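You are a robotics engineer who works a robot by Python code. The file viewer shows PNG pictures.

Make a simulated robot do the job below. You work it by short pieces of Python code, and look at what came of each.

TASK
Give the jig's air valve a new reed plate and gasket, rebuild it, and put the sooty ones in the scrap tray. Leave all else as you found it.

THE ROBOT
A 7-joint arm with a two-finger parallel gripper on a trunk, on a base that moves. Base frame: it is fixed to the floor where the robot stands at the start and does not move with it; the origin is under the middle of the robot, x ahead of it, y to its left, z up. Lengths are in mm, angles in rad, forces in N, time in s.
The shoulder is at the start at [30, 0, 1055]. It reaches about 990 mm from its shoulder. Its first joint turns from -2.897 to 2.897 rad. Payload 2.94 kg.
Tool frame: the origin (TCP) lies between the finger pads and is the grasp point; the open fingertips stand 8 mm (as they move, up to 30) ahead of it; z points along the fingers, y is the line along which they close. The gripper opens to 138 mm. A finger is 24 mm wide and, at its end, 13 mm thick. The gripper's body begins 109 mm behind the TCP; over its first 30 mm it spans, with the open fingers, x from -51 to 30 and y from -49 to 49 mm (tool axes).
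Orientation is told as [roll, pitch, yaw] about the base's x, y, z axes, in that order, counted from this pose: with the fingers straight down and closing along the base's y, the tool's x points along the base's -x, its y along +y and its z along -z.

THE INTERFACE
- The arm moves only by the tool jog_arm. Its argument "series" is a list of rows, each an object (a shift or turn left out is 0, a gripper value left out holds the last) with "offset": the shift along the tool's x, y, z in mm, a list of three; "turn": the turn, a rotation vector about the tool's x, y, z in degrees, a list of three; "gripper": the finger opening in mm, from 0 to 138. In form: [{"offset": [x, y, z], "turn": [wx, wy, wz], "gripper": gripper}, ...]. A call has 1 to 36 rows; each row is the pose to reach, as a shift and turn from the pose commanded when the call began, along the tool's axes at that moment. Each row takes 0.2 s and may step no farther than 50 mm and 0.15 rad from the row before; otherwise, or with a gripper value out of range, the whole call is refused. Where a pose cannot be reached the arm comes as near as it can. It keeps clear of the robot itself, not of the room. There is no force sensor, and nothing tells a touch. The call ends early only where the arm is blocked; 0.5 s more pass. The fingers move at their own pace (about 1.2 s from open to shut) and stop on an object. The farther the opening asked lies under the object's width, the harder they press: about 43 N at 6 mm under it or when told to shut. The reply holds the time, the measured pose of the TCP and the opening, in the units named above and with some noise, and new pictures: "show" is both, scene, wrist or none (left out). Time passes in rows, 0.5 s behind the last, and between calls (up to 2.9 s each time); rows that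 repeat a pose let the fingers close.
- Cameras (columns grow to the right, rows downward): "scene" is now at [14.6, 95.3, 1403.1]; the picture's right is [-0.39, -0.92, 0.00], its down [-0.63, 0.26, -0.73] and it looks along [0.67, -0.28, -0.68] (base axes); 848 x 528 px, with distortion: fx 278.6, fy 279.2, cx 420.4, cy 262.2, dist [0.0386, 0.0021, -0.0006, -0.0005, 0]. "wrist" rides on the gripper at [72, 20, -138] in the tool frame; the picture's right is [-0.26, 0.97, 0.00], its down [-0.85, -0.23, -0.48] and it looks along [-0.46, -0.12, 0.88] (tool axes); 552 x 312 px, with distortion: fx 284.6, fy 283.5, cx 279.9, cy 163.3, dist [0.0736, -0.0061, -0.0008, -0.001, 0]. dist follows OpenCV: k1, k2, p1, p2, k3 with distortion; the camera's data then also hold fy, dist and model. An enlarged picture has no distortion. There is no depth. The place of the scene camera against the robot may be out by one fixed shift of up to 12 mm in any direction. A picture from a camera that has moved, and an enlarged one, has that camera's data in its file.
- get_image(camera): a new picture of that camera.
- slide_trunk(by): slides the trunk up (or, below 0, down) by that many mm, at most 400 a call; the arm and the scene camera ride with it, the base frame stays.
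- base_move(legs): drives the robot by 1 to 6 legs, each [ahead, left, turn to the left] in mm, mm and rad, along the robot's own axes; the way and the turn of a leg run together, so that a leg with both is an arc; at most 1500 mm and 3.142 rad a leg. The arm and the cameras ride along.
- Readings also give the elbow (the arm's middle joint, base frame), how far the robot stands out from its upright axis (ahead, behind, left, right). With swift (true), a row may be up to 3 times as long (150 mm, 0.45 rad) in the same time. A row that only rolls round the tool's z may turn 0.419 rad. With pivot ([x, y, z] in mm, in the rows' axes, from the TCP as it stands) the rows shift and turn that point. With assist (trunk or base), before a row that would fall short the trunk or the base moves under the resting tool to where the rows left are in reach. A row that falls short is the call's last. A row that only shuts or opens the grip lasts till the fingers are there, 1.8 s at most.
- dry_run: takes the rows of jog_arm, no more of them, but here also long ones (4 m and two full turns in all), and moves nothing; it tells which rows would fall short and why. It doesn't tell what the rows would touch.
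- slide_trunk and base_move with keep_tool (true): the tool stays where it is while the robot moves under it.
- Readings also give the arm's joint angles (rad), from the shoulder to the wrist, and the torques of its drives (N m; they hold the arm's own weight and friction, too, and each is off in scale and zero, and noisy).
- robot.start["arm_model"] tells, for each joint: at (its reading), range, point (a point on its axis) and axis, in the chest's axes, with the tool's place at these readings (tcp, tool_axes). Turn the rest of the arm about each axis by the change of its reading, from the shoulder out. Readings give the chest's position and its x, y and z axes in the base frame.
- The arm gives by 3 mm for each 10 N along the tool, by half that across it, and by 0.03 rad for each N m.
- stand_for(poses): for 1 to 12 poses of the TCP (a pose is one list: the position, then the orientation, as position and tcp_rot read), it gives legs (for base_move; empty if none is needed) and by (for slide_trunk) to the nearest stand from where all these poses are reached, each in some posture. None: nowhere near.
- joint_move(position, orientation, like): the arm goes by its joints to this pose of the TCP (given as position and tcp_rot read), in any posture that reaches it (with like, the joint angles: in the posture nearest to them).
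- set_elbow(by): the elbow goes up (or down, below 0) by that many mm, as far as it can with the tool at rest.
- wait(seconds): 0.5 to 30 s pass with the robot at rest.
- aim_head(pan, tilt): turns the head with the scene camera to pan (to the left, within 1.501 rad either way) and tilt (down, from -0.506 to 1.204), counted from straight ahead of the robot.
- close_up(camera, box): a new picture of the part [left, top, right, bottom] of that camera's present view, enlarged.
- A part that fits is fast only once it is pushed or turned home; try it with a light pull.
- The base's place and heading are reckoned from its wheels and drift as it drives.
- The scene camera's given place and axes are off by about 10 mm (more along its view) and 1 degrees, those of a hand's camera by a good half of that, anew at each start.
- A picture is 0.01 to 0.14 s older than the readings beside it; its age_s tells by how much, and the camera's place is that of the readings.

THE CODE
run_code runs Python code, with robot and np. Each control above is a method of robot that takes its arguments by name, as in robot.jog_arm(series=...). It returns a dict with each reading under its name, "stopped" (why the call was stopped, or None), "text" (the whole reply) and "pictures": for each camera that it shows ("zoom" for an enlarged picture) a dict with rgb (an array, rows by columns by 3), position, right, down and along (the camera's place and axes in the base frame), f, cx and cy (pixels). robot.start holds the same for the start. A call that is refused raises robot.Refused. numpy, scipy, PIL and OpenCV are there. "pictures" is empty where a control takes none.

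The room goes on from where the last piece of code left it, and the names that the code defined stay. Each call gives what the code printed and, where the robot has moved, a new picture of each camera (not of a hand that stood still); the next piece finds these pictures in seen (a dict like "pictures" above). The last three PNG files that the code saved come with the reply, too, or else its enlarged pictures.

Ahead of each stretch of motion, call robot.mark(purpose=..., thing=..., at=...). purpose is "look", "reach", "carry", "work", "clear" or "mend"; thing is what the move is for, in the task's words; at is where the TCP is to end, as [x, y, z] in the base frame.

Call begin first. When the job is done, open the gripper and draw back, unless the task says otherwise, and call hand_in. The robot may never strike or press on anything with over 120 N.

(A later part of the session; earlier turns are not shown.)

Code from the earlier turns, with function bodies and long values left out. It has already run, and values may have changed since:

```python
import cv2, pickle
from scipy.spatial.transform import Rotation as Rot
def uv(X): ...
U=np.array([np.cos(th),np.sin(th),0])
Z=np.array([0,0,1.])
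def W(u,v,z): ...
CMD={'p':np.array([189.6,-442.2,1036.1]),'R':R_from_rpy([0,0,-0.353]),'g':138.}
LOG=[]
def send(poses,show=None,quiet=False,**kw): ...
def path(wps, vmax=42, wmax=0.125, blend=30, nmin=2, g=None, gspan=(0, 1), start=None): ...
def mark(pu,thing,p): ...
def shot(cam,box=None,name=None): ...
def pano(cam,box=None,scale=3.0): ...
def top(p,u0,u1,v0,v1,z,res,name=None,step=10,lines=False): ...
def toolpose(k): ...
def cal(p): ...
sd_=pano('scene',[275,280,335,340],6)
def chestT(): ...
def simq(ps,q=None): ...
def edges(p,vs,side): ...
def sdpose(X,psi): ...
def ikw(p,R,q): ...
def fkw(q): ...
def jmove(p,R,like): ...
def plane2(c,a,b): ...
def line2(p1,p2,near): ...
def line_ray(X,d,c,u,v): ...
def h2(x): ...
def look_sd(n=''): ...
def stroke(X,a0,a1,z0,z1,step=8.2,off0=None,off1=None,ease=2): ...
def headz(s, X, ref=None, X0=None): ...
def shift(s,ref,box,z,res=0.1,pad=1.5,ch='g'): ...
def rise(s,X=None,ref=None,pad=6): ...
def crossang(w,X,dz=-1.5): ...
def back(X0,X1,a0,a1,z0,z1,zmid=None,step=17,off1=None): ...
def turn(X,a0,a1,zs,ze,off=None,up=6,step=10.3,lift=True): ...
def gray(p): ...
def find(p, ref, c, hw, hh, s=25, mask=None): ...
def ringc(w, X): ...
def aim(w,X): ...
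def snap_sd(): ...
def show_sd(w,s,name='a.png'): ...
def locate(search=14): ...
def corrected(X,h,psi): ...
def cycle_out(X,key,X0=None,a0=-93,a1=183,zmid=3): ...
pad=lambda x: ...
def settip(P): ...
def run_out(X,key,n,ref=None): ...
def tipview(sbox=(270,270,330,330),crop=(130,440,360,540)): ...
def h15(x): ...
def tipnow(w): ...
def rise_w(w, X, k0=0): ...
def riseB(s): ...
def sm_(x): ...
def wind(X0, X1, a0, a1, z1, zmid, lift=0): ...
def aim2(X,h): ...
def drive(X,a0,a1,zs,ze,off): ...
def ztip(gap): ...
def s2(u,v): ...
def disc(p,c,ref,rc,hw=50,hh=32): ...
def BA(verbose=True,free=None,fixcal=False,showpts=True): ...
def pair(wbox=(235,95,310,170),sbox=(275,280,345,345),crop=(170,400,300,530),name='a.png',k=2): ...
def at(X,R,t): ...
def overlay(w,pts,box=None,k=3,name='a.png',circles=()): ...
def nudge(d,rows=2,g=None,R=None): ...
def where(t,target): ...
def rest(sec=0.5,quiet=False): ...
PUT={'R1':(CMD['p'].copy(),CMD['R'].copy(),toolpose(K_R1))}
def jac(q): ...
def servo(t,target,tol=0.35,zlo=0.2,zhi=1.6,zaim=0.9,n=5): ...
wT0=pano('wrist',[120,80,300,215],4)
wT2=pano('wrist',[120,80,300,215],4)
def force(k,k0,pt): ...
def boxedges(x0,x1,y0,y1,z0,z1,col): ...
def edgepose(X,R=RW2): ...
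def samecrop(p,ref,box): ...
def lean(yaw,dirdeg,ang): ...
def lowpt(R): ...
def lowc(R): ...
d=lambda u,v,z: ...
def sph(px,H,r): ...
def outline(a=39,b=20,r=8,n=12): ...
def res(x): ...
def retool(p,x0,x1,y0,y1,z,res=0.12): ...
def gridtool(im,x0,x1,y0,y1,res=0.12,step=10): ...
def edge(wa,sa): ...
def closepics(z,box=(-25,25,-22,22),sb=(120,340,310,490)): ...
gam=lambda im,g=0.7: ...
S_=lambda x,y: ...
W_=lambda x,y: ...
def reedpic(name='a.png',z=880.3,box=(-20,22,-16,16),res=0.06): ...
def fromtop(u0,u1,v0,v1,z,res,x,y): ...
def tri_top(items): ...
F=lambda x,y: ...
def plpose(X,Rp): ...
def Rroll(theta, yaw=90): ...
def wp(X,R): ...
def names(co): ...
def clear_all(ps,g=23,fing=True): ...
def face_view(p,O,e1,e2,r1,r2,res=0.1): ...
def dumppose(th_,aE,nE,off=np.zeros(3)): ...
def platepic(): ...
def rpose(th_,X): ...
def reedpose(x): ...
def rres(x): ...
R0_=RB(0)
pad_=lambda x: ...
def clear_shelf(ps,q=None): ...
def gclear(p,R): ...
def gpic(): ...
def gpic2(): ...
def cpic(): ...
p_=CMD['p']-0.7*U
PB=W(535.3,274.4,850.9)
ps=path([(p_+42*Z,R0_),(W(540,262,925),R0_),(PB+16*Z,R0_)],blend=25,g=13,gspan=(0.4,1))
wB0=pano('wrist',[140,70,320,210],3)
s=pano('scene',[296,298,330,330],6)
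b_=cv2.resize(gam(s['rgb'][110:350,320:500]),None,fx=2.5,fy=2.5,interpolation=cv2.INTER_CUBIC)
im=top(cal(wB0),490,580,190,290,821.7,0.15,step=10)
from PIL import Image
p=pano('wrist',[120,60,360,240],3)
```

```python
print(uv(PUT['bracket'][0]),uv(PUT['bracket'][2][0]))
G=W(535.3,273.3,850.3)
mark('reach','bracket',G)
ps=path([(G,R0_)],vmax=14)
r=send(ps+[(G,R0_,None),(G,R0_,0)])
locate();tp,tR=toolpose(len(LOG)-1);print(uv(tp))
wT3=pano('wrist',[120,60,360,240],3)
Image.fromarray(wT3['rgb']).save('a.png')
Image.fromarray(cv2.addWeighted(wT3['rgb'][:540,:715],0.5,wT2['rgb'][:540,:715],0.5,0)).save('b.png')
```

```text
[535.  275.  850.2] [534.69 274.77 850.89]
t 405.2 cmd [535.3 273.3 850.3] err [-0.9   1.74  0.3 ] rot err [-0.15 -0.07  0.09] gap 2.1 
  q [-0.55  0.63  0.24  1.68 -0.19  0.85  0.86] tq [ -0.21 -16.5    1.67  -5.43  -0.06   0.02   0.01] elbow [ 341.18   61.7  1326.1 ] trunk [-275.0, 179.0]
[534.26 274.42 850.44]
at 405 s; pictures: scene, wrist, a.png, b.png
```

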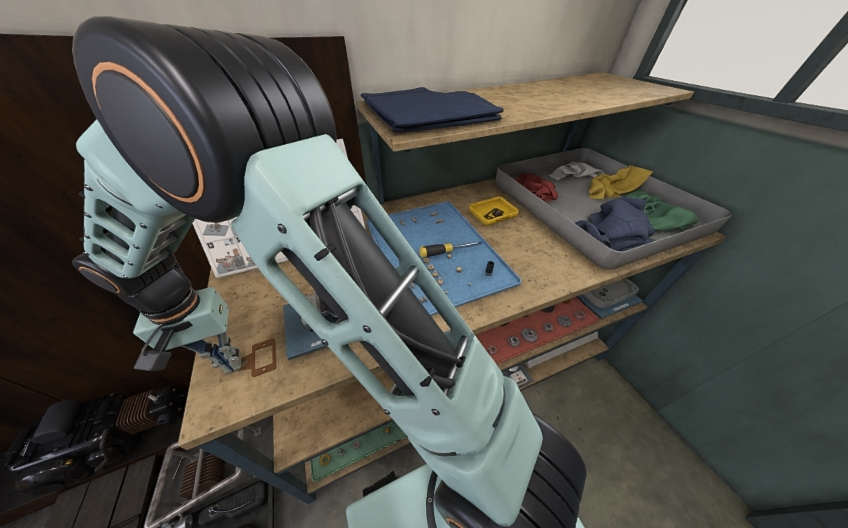

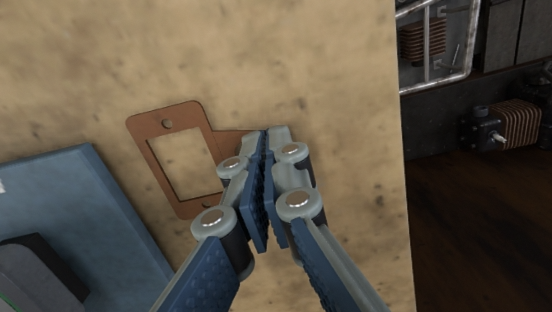

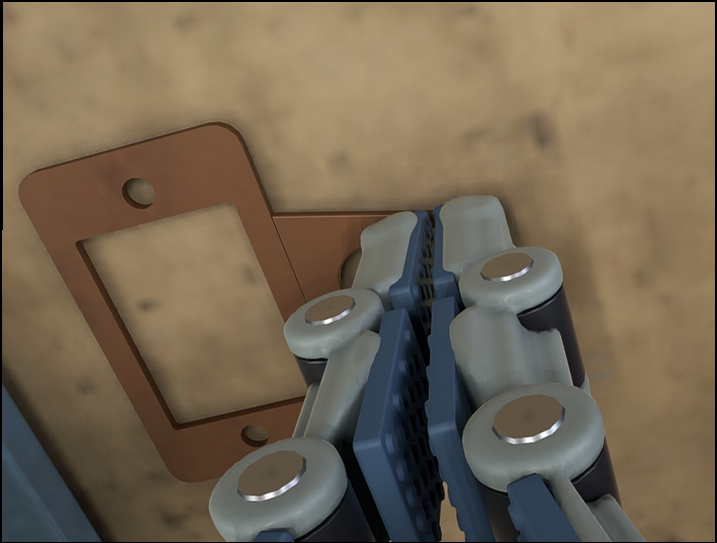

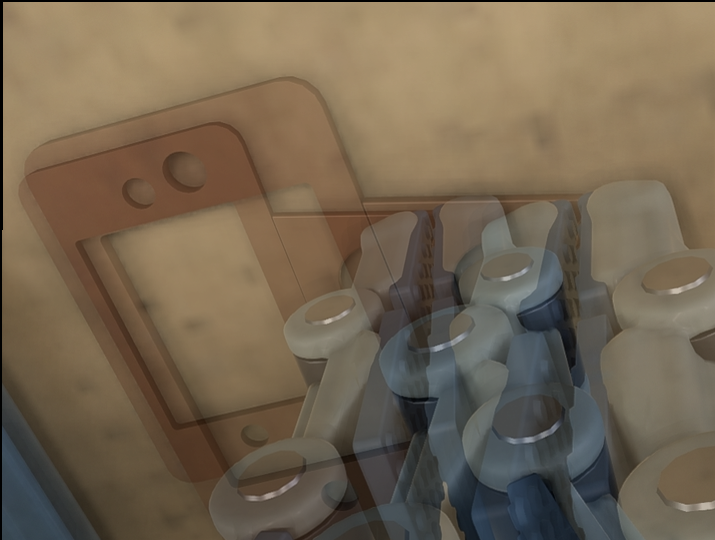

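```python
a=[gridtool(retool(w,-50,50,-85,-20,z,0.2),-50,50,-85,-20,0.2) for w,z in((wT0,29.5),(wT2,29.2),(wT3,28.75))]
Image.fromarray(np.hstack(a)).save('a.png')
def tshift(w,ref,box,z,zr,res=0.1,pad=2.5):
    g=lambda p,pd,z:cv2.cvtColor(retool(p,box[0]-pd,box[1]+pd,box[2]-pd,box[3]+pd,z,res),cv2.COLOR_RGB2GRAY).astype(np.float32)
    cc=cv2.matchTemplate(g(w,pad,z),g(ref,0,zr),cv2.TM_CCOEFF_NORMED);j,i=np.unravel_index(cc.argmax(),cc.shape)
    return pad-j*res,i*res-pad,cc[j,i]
for bx in[(24,36,-60,-48),(-36,-24,-60,-48),(15,40,-80,-60)]: print(bx,tshift(wT3,wT2,bx,28.75,29.2))
```

```text
(24, 36, -60, -48) (np.float64(-0.7000000000000002), np.float64(0.0), np.float32(0.92649233))
(-36, -24, -60, -48) (np.float64(-0.7000000000000002), np.float64(-0.09999999999999964), np.float32(0.88749313))
(15, 40, -80, -60) (np.float64(-0.7000000000000002), np.float64(0.10000000000000009), np.float32(0.9693261))
at 405 s; pictures: a.png
```

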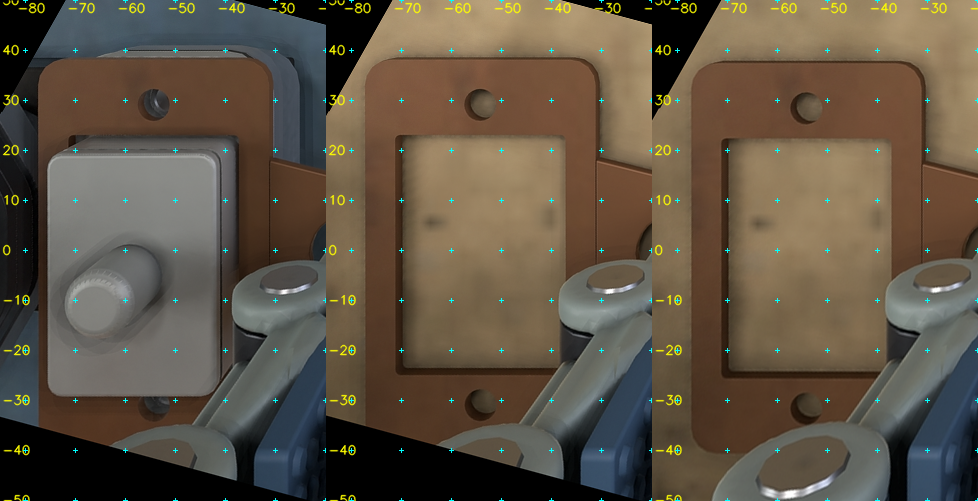

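```python
tB=np.array([-1.45,-54.2,28.75]);XB=W(579.55,106.3,882.7)
PB=at(XB,R0_,tB);print(uv(PB))
mark('carry','bracket',PB)
ps=path([(CMD['p']+W(3,-2,60),R0_),(PB+W(-4,16,42),R0_),(PB+W(0.3,0,34),R0_),(PB+W(0.4,-0.4,16),R0_)],vmax=36,blend=30)
print(len(ps),[uv(p+R@tB).round(0).tolist() for p,R,g in ps])
r=send(ps)
E=where(tB,XB)
w=pano('wrist',[120,60,360,240],3)
tp,tR=toolpose(len(LOG)-1);print(np.degrees(Rot.from_matrix(tR@R0_.T).as_rotvec()))
for bx in[(24,36,-60,-48),(15,40,-80,-60)]: print(bx,tshift(w,wT3,bx,28.75,28.75))
Image.fromarray(w['rgb']).save('a.png')
Image.fromarray(top(cal(w),535,625,75,140,892.5,0.12,None,5)).save('b.png')
```

```text
[578.1  160.5  911.45]
8 [[537.0, 219.0, 830.0], [539.0, 218.0, 856.0], [544.0, 206.0, 883.0], [554.0, 180.0, 898.0], [565.0, 150.0, 912.0], [577.0, 118.0, 922.0], [580.0, 106.0, 907.0], [580.0, 106.0, 899.0]]
t 407.3 cmd [578.5  160.1  927.45] err [0.12 0.26 0.35] rot err [-0.15 -0.07  0.09] gap 2.1 
  q [-0.31  0.44  0.22  1.73 -0.12  0.98  0.58] tq [ -0.74 -14.94   1.5   -5.78  -0.05   0.02   0.08] elbow [ 315.06   -6.62 1366.9 ] trunk [-275.0, 179.0]
  off target [ 0.33 -0.24 16.71]
[-0.03 -0.1   0.08]
(24, 36, -60, -48) (np.float64(0.09999999999999964), np.float64(0.10000000000000009), np.float32(0.59491754))
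(15, 40, -80, -60) (np.float64(-2.5), np.float64(2.5), np.float32(0.42936778))
at 407 s; pictures: scene, wrist, a.png, b.png
```

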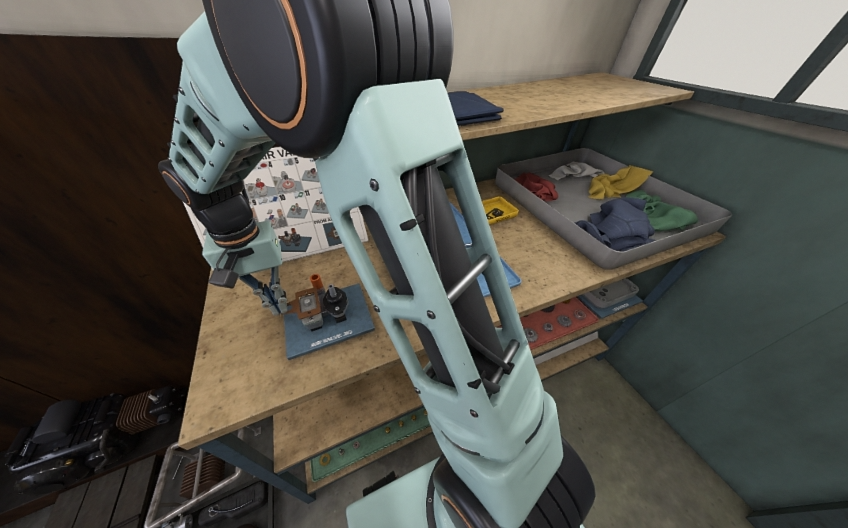

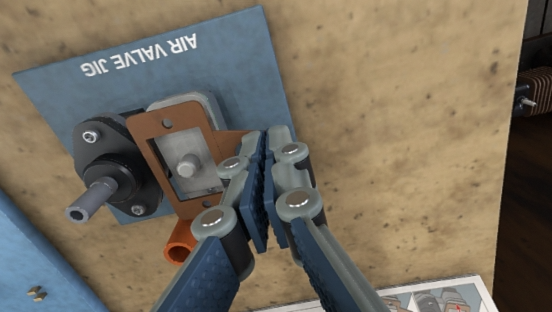

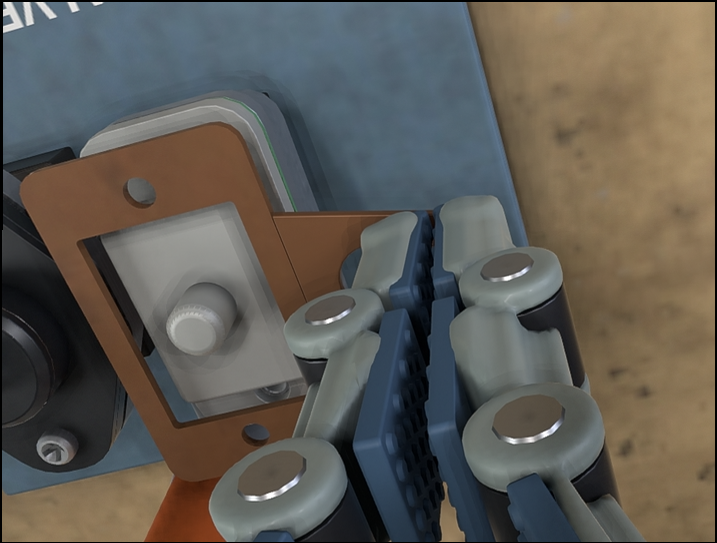

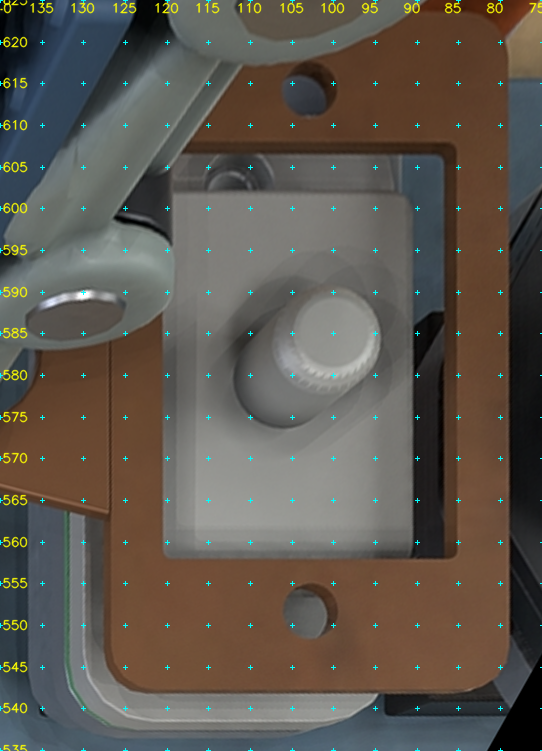

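```python
k0=len(LOG)-1
G=CMD['p']+W(-0.3,0.15,-17.2)
r=send(path([(G,R0_)],vmax=7))
E=where(tB,XB);print(force(len(LOG)-1,k0,tB))
w=pano('wrist',[135,85,285,235],5)
tp,tR=toolpose(len(LOG)-1);print(np.degrees(Rot.from_matrix(tR@R0_.T).as_rotvec()))
for bx in[(24,36,-60,-48),(15,36,-75,-60)]: print(bx,tshift(w,wT3,bx,28.75,28.75))
Image.fromarray(w['rgb']).save('a.png')
Image.fromarray(np.hstack([top(cal(x),535,625,75,140,882.7,0.12,None,5) for x in(w,wT0)])).save('b.png')
```

```text
t 408.7 cmd [578.2  160.25 910.25] err [0.1  2.12 1.75] rot err [-0.15 -0.07  0.09] gap 2.1 
  q [-0.32  0.46  0.22  1.75 -0.12  0.94  0.59] tq [ -0.39 -13.61   0.6   -5.66  -0.19   0.09   0.06] elbow [ 321.21   -3.93 1363.8 ] trunk [-275.0, 179.0]
  off target [-1.11  0.8  -0.09]
(array([-0.05,  1.04,  1.72]), array([ 0.4 ,  0.96, -1.72]))
[-0.09 -0.09  0.11]
(24, 36, -60, -48) (np.float64(-0.30000000000000027), np.float64(-0.2999999999999998), np.float32(0.42464))
(15, 36, -75, -60) (np.float64(-2.5), np.float64(2.5), np.float32(0.40553102))
at 409 s; pictures: scene, wrist, a.png, b.png
```

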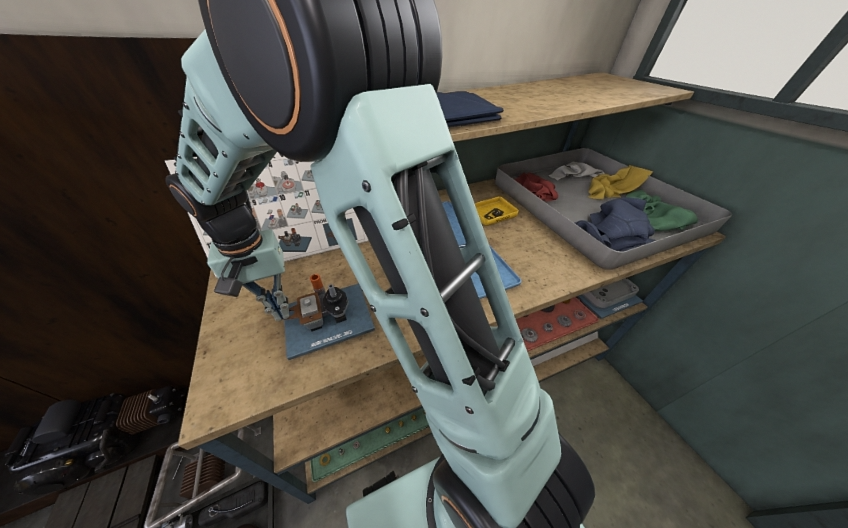

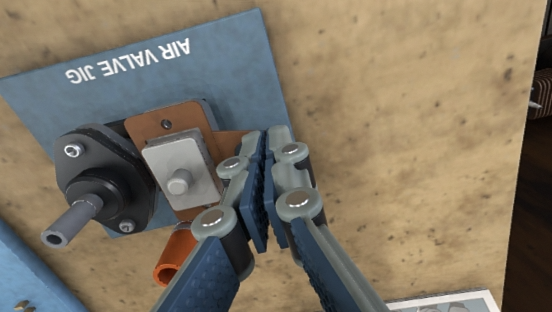

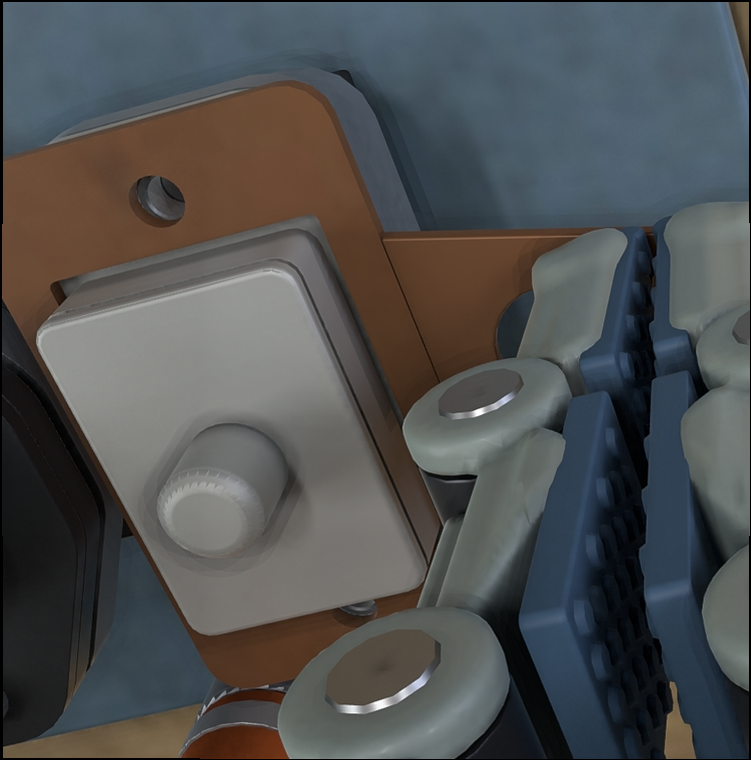

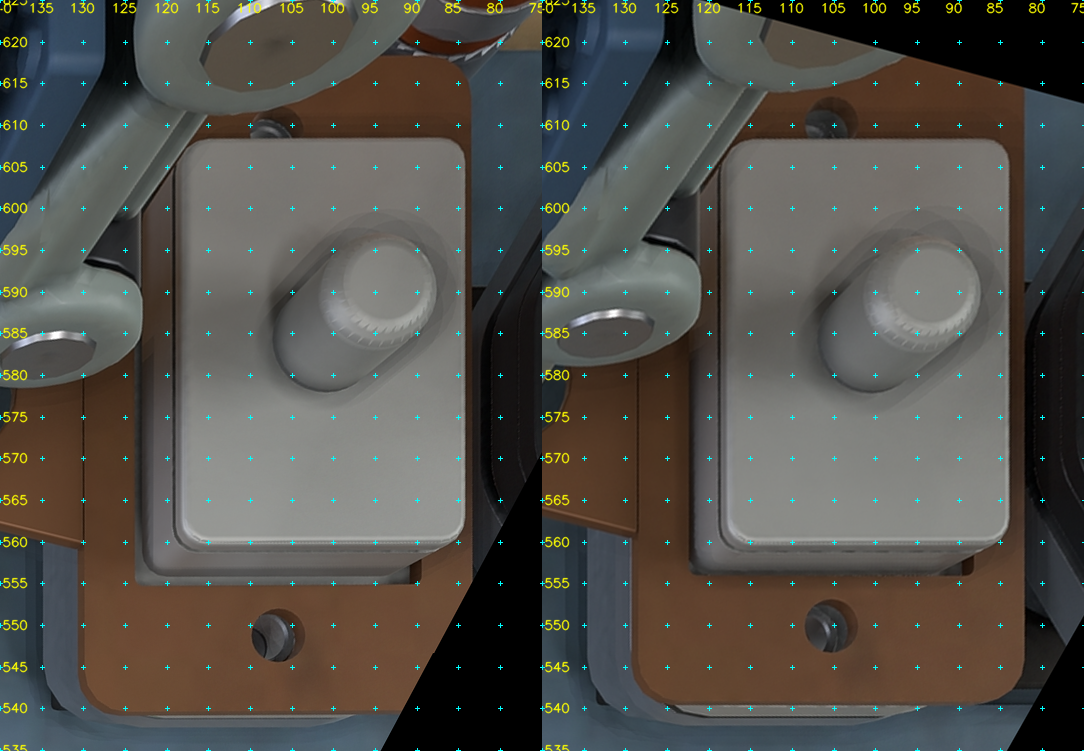

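```python
G=CMD['p']+W(0.85,-0.55,-0.2)
r=send(path([(G,R0_)],vmax=7))
E=where(tB,XB);print(force(len(LOG)-1,k0,tB))
w2=pano('wrist',[135,85,285,235],5)
Image.fromarray(np.hstack([top(cal(x),535,625,75,140,882.7,0.12,None,5) for x in(w,w2)])).save('b.png')
s=pano('scene',[290,275,350,335],6);Image.fromarray(s['rgb']).save('a.png')
```

```text
t 409.2 cmd [579.05 159.7  910.05] err [-0.9   0.49  1.75] rot err [-0.15 -0.07  0.09] gap 2.1 
  q [-0.31  0.46  0.22  1.75 -0.12  0.94  0.58] tq [  0.9  -13.67   0.69  -4.93  -0.19   0.08   0.01] elbow [ 321.21   -3.93 1363.8 ] trunk [-275.0, 179.0]
  off target [-0.7  -0.17 -0.43]
(array([0.02, 1.74, 2.96]), array([ 0.57,  1.64, -2.96]))
at 409 s; pictures: scene, wrist, b.png, a.png
```

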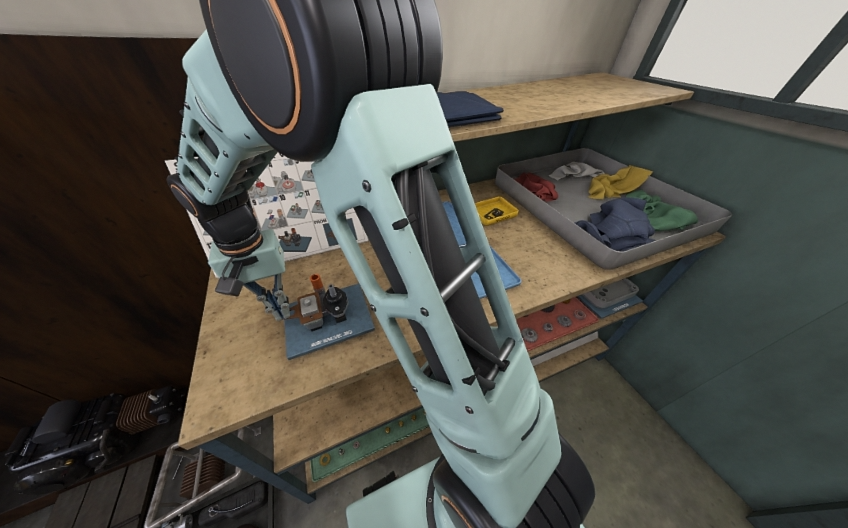

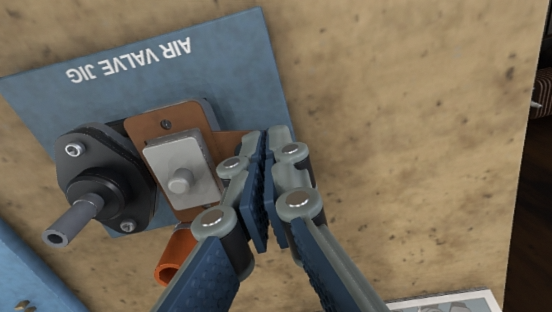

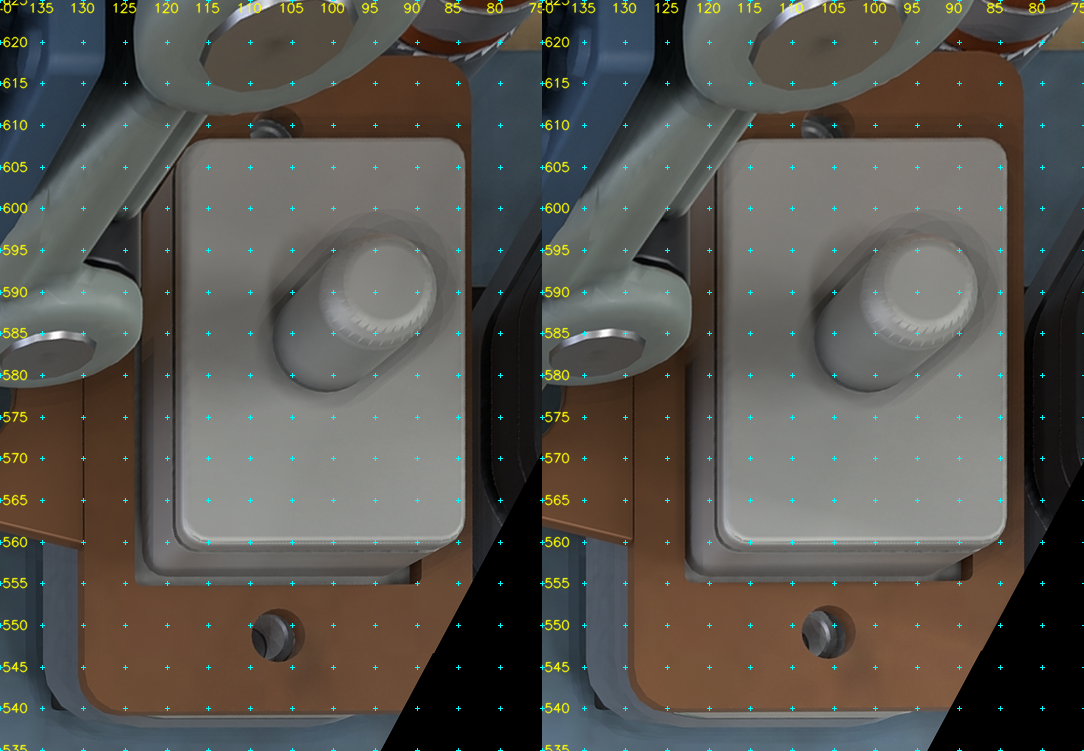

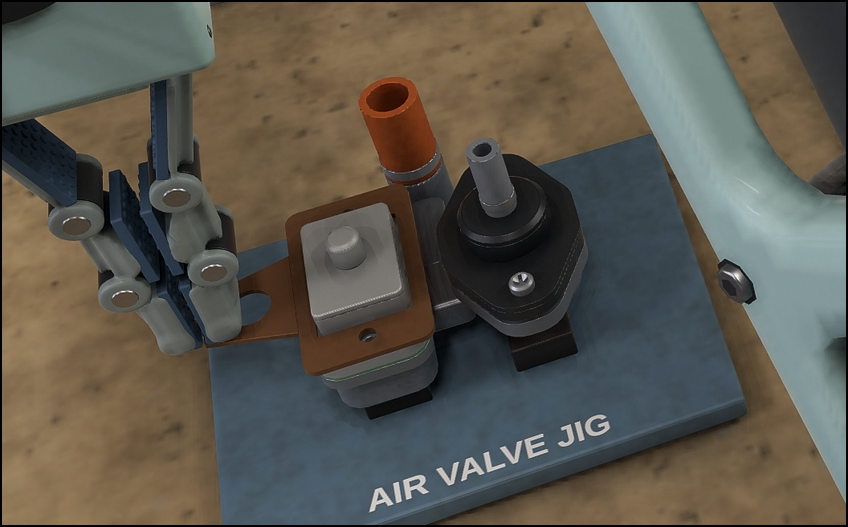

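```python
def holes(p,z=882.4):
    out=[]
    for u in(549.45,609.45):
        im=top(cal(p),u-7,u+7,99.3,113.3,z,0.04,None,2)
        out.append(gam(im))
    return np.vstack(out)
wz=pano('wrist',[140,105,215,225],6)
Image.fromarray(np.hstack([holes(x) for x in (wz,wT0,s)])).save('a.png')
print(shift(s,sd_,(555,585,132,156),882.5,ch='s'),shift(s,sd_,(520,540,90,130),850,ch='g'))
```

```text
[-0.87 -0.19  0.59] [-0.04  0.05  1.  ]
at 409 s; pictures: a.png
```

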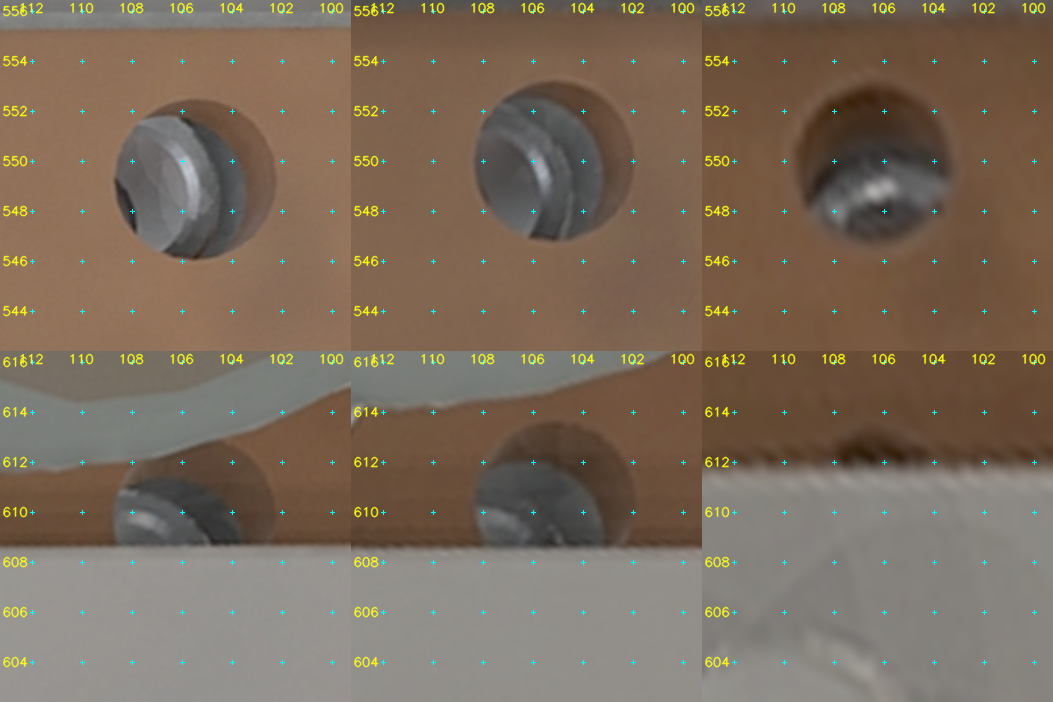

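```python
print(uv(PUT['R2'][2][0]),uv(PUT['R1'][2][0]))
P0=CMD['p'].copy()
mark('clear','bracket',P0+W(0,0,30))
r=send([(P0+W(0,0,0.6),R0_,15),(P0+W(0,0,0.8),R0_,15)]+path([(P0+W(0,0,32),R0_)],vmax=20,start=(P0+W(0,0,0.8),R0_)))
wB=pano('wrist',[135,75,285,225],5);locate()
Image.fromarray(top(cal(wB),535,625,75,140,882.7,0.12,None,5)).save('b.png')
sB=pano('scene',[290,275,350,335],6);Image.fromarray(sB['rgb']).save('a.png')
Image.fromarray(np.hstack([holes(x,882.7) for x in (wB,sB)])).save('c.png')
print(shift(sB,sd_,(555,585,132,156),882.5,ch='s'),shift(sB,sd_,(520,540,90,130),850,ch='g'))
```

```text
[ 618.4  -219.48  864.93] [ 581.   -213.33  865.18]
t 411.0 cmd [579.05 159.7  942.05] err [-2.35  0.38  0.55] rot err [-0.19 -0.18  0.03] gap 14.8 
  q [-0.31  0.42  0.23  1.72 -0.11  1.01  0.57] tq [  0.13 -14.16   1.    -6.43  -0.08   0.15   0.02] elbow [ 313.56   -6.   1372.3 ] trunk [-275.0, 179.0]
[-0.28 -0.44  0.99] [0.02 0.04 1.  ]
at 411 s; pictures: scene, wrist, b.png, a.png, c.png
```

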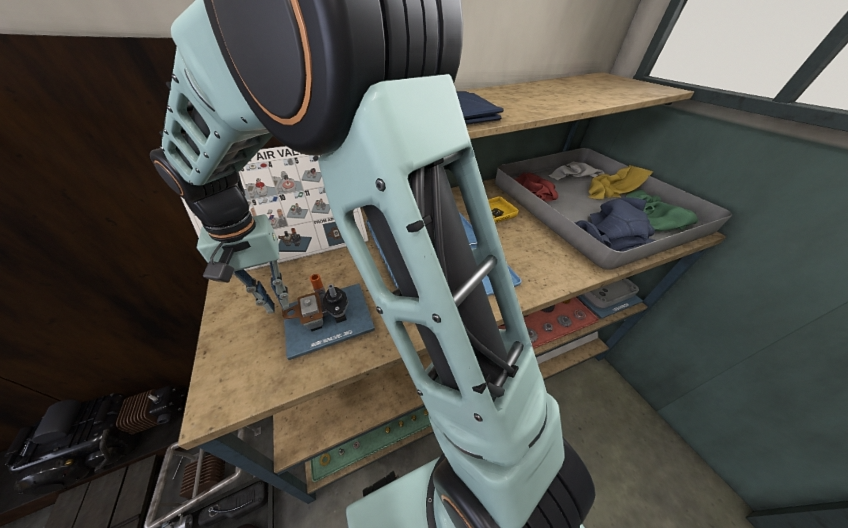

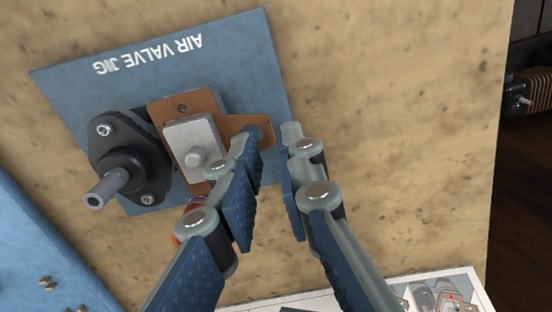

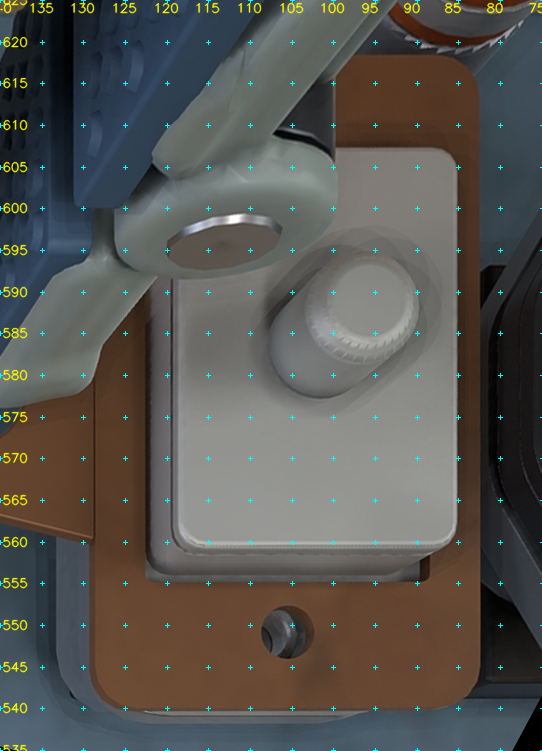

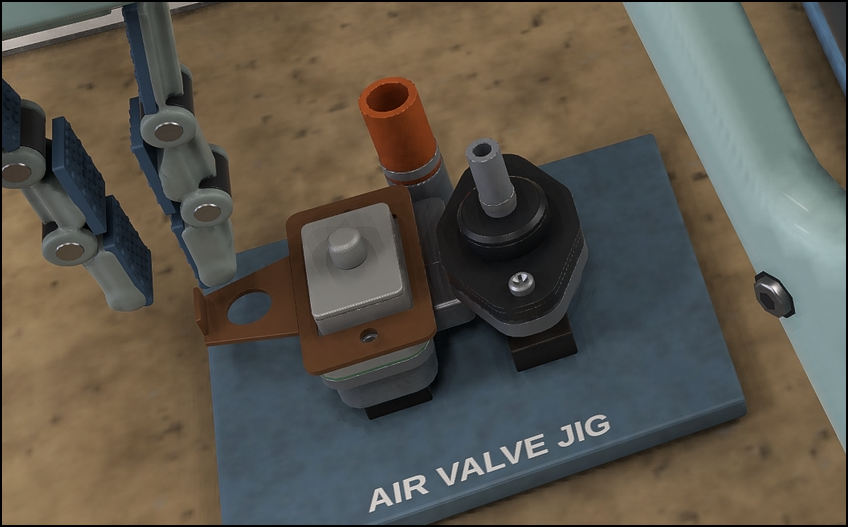

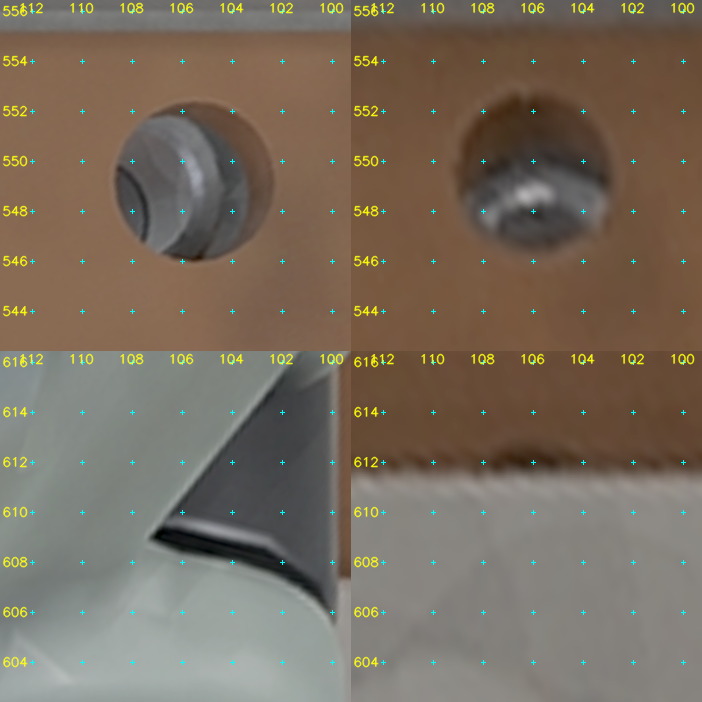

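```python
G=W(617.8,-218.9,864.9)
mark('reach','screw',G)
ps=path([(W(583,140,980),R0_),(W(596,10,980),R0_),(W(615,-200,935),R0_),(G+W(0,0,34),R0_),(G+W(0,0,16),R0_)],vmax=44,blend=40)
print(len(ps),clear_shelf(ps)[0],min(clear_all(ps,15)))
r=send(ps)
locate();tp,tR=toolpose(len(LOG)-1);print(uv(tp))
w=pano('wrist',[225,70,320,165],6);s=pano('scene',[400,245,460,300],6)
Image.fromarray(w['rgb']).save('a.png');Image.fromarray(s['rgb']).save('b.png')
```

```text
13 31.0 (29.1, 5, 'cap', 5)
t 414.0 cmd [ 617.8 -218.9  880.9] err [-2.03 -0.04 -0.4 ] rot err [-0.15 -0.07  0.03] gap 14.8 
  q [ 0.32  0.51  0.02  1.76 -0.01  0.87 -0.3 ] tq [ -0.51 -15.82   0.15  -5.32  -0.16  -0.01   0.07] elbow [ 338.76 -133.01 1351.9 ] trunk [-275.0, 179.0]
[ 616.07 -218.86  880.88]
at 414 s; pictures: scene, wrist, a.png, b.png
```

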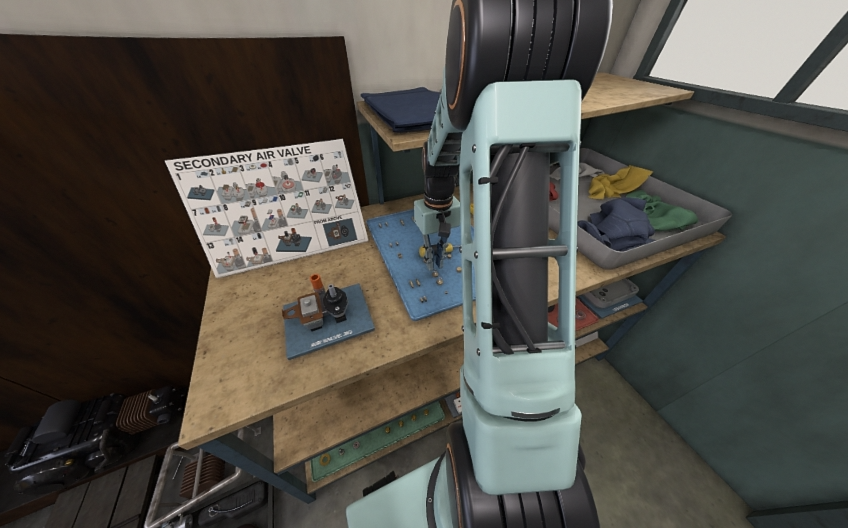

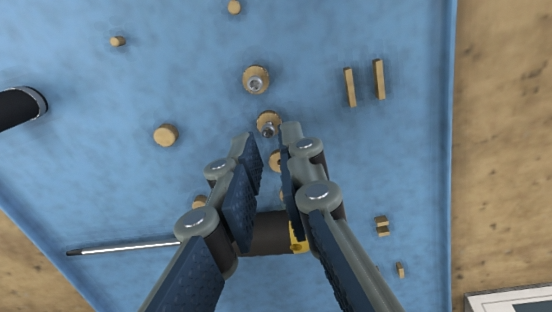

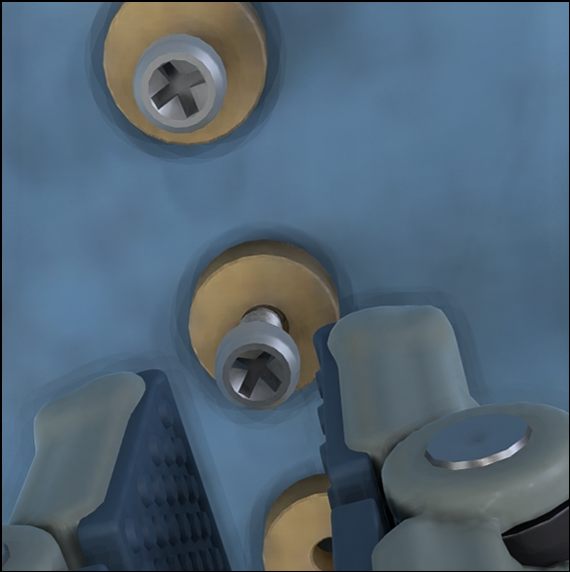

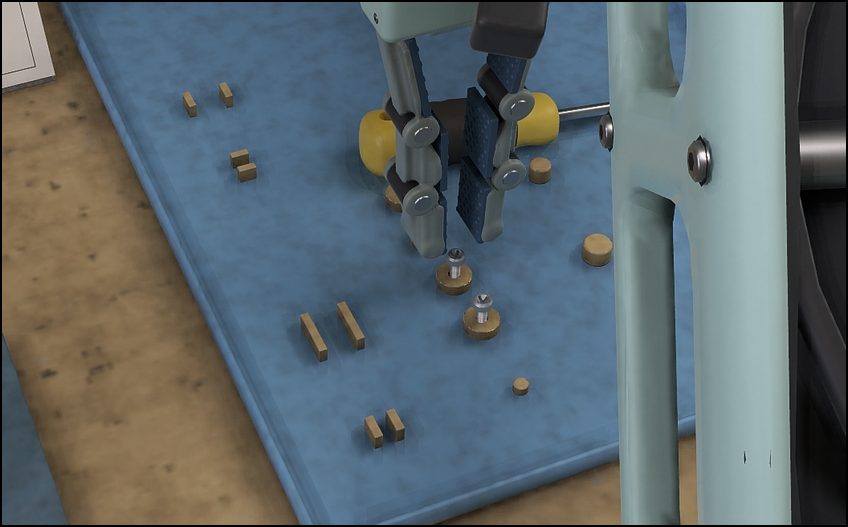

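```python
def sview(w,s,C,z):
    return np.hstack([gam(top(cal(p),C[0]-11,C[0]+11,C[1]-11,C[1]+11,z,0.06,None,2)) for p in(w,s)])
Image.fromarray(np.vstack([np.hstack([sview(w,s,c,z) for z in (842.3,829.2)]) for c in((611,-219),(581,-219))])).save('a.png')
for c in((611.5,-219.5),(581,-219)):
    for z in(841.5,842.3,843):
        print(c,z,[ (uv(X).round(2),round(sc)) for X,sc in(ringc(p,W(c[0],c[1],z)) for p in(w,))])
```

```text
(611.5, -219.5) 841.5 [(array([ 611.35, -218.95,  841.5 ]), 34)]
(611.5, -219.5) 842.3 [(array([ 611.  , -218.85,  842.3 ]), 35)]
(611.5, -219.5) 843 [(array([ 610.75, -218.75,  843.  ]), 37)]
(581, -219) 841.5 [(array([ 581.15, -218.7 ,  841.5 ]), 49)]
(581, -219) 842.3 [(array([ 580.95, -218.6 ,  842.3 ]), 49)]
(581, -219) 843 [(array([ 580.8, -218.5,  843. ]), 49)]
at 414 s; pictures: a.png
```

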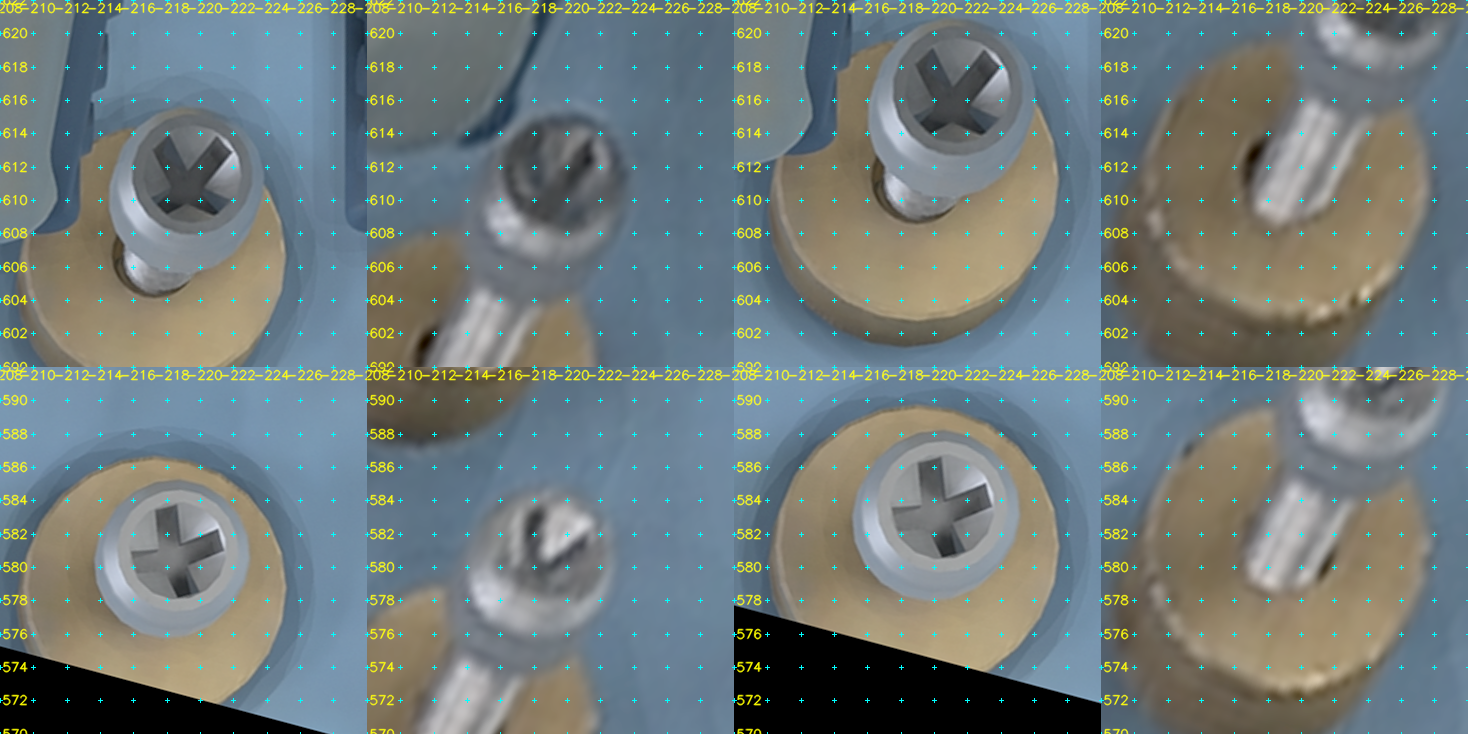

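```python
G=W(618.6,-218.9,864.9)
r=send(path([(G,R0_)],vmax=12)+[(G,R0_,None),(G,R0_,0)])
locate();tp,tR=toolpose(len(LOG)-1);print(uv(tp))
wS0=pano('wrist',[235,95,305,165],6);s=pano('scene',[415,255,455,295],6)
X,sc=ringc(wS0,W(611,-218.9,843));print(uv(X),sc,tR.T@(X-tp))
Image.fromarray(wS0['rgb']).save('a.png');Image.fromarray(s['rgb']).save('b.png')
```

```text
t 415.6 cmd [ 618.6 -218.9  864.9] err [-1.58  0.63 -0.2 ] rot err [-0.15 -0.07  0.09] gap 9.5 
  q [ 0.32  0.54  0.01  1.77 -0.01  0.83 -0.3 ] tq [  0.02 -15.54   0.24  -5.32  -0.09   0.07   0.01] elbow [ 348.54 -137.29 1345.7 ] trunk [-275.0, 179.0]
[ 617.35 -218.38  864.31]
[ 611.85 -217.75  843.  ] 11.777950286865234 [ 5.52  0.65 21.31]
at 416 s; pictures: scene, wrist, a.png, b.png
```

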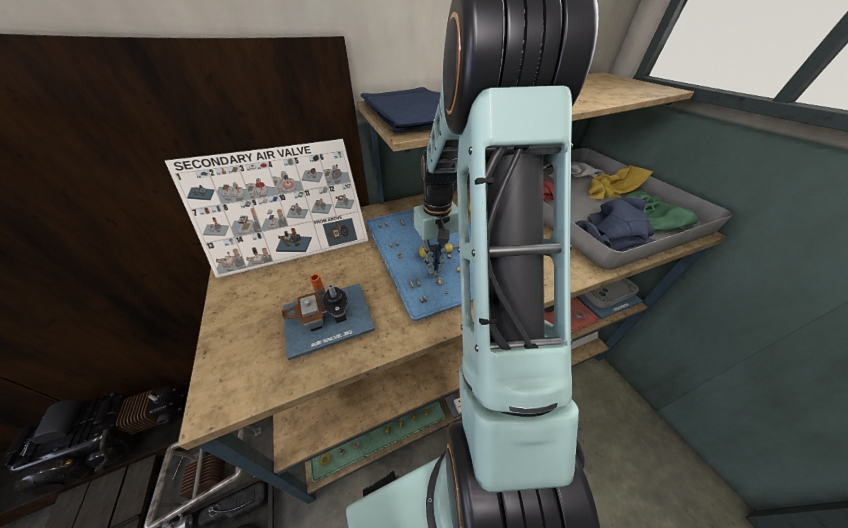

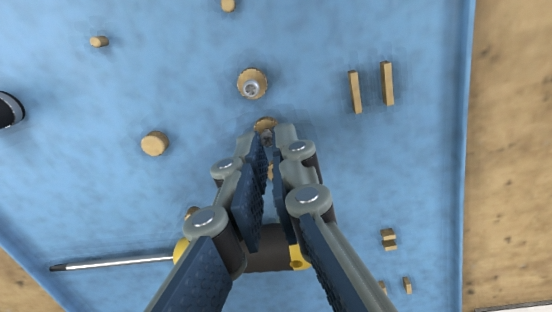

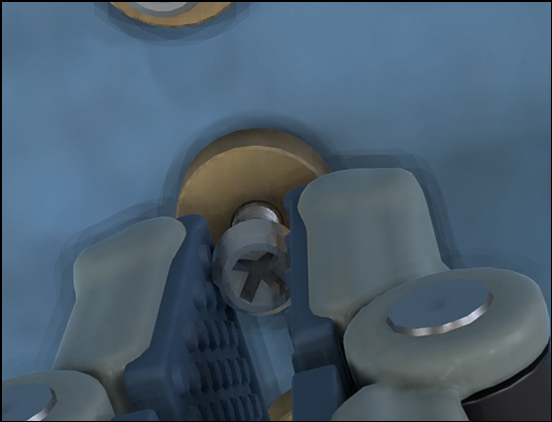

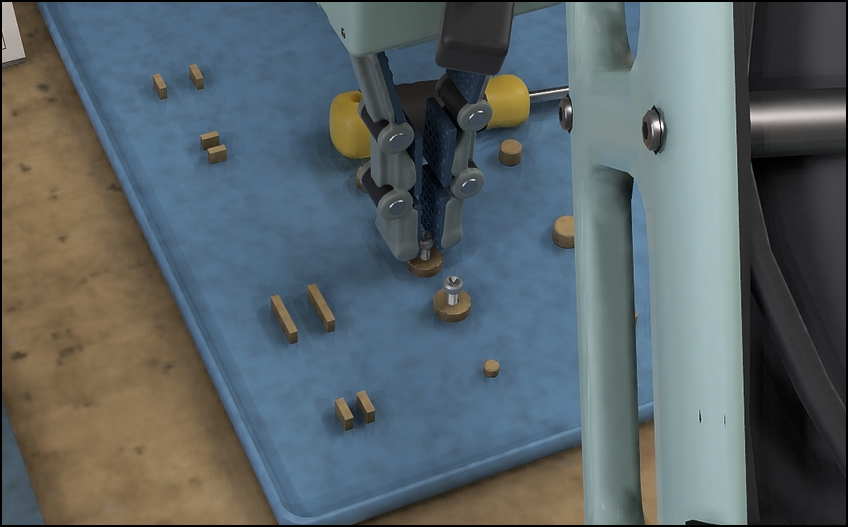

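```python
tS=np.array([6.2,0,40.3]);XS=W(609.5,106.1,883)
PS=at(XS,R0_,tS);print(uv(PS))
mark('carry','screw',PS-[0,0,11])
P0=CMD['p'].copy()
ps=path([(P0+W(-0.5,0,14),R0_)],vmax=12)[:-1]
ps+=path([(P0+W(0,0,45),R0_),(W(616,-30,975),R0_),(W(616.5,100,972),R0_),(PS+W(1,0,28),R0_),(PS+W(1,0,12),R0_)],vmax=42,blend=30,start=(ps[-1][0],R0_))
print(len(ps),[uv(p).round(0).tolist() for p,R,g in ps],clear_shelf(ps)[0],clear_all(ps,9.5)[-6:])
r=send(ps)
E=where(tS,XS)
w=pano('wrist',[235,95,305,165],6);s=pano('scene',[290,268,335,313],6)
Image.fromarray(w['rgb']).save('a.png');Image.fromarray(s['rgb']).save('b.png')
```

```text
[615.7 106.1 923.3]
14 [[618.0, -219.0, 868.0], [618.0, -219.0, 876.0], [618.0, -219.0, 886.0], [618.0, -212.0, 908.0], [618.0, -175.0, 925.0], [617.0, -137.0, 938.0], [617.0, -99.0, 951.0], [616.0, -61.0, 964.0], [616.0, -23.0, 973.0], [616.0, 17.0, 974.0], [616.0, 57.0, 973.0], [617.0, 98.0, 967.0], [617.0, 106.0, 945.0], [617.0, 106.0, 935.0]] 28.0 [(61.3, 8, 'cap', 0), (43.3, 8, 'cap', 0), (41.7, 5, 'cap', 0), (42.9, 5, 'cap', 0), (22.4, 5, 'cap', 1), (13.0, 5, 'cap', 1)]
t 418.8 cmd [616.7 106.1 935.3] err [ 0.26 -1.    2.  ] rot err [-0.15 -0.07  0.03] gap 9.5 
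  q [-0.21  0.46  0.19  1.67 -0.1   1.02  0.43] tq [ -0.09 -14.37   0.92  -6.24  -0.04   0.04   0.03] elbow [ 327.64  -22.55 1363.2 ] trunk [-275.0, 179.0]
  off target [ 0.66 -0.32 13.21]
at 419 s; pictures: scene, wrist, a.png, b.png
```

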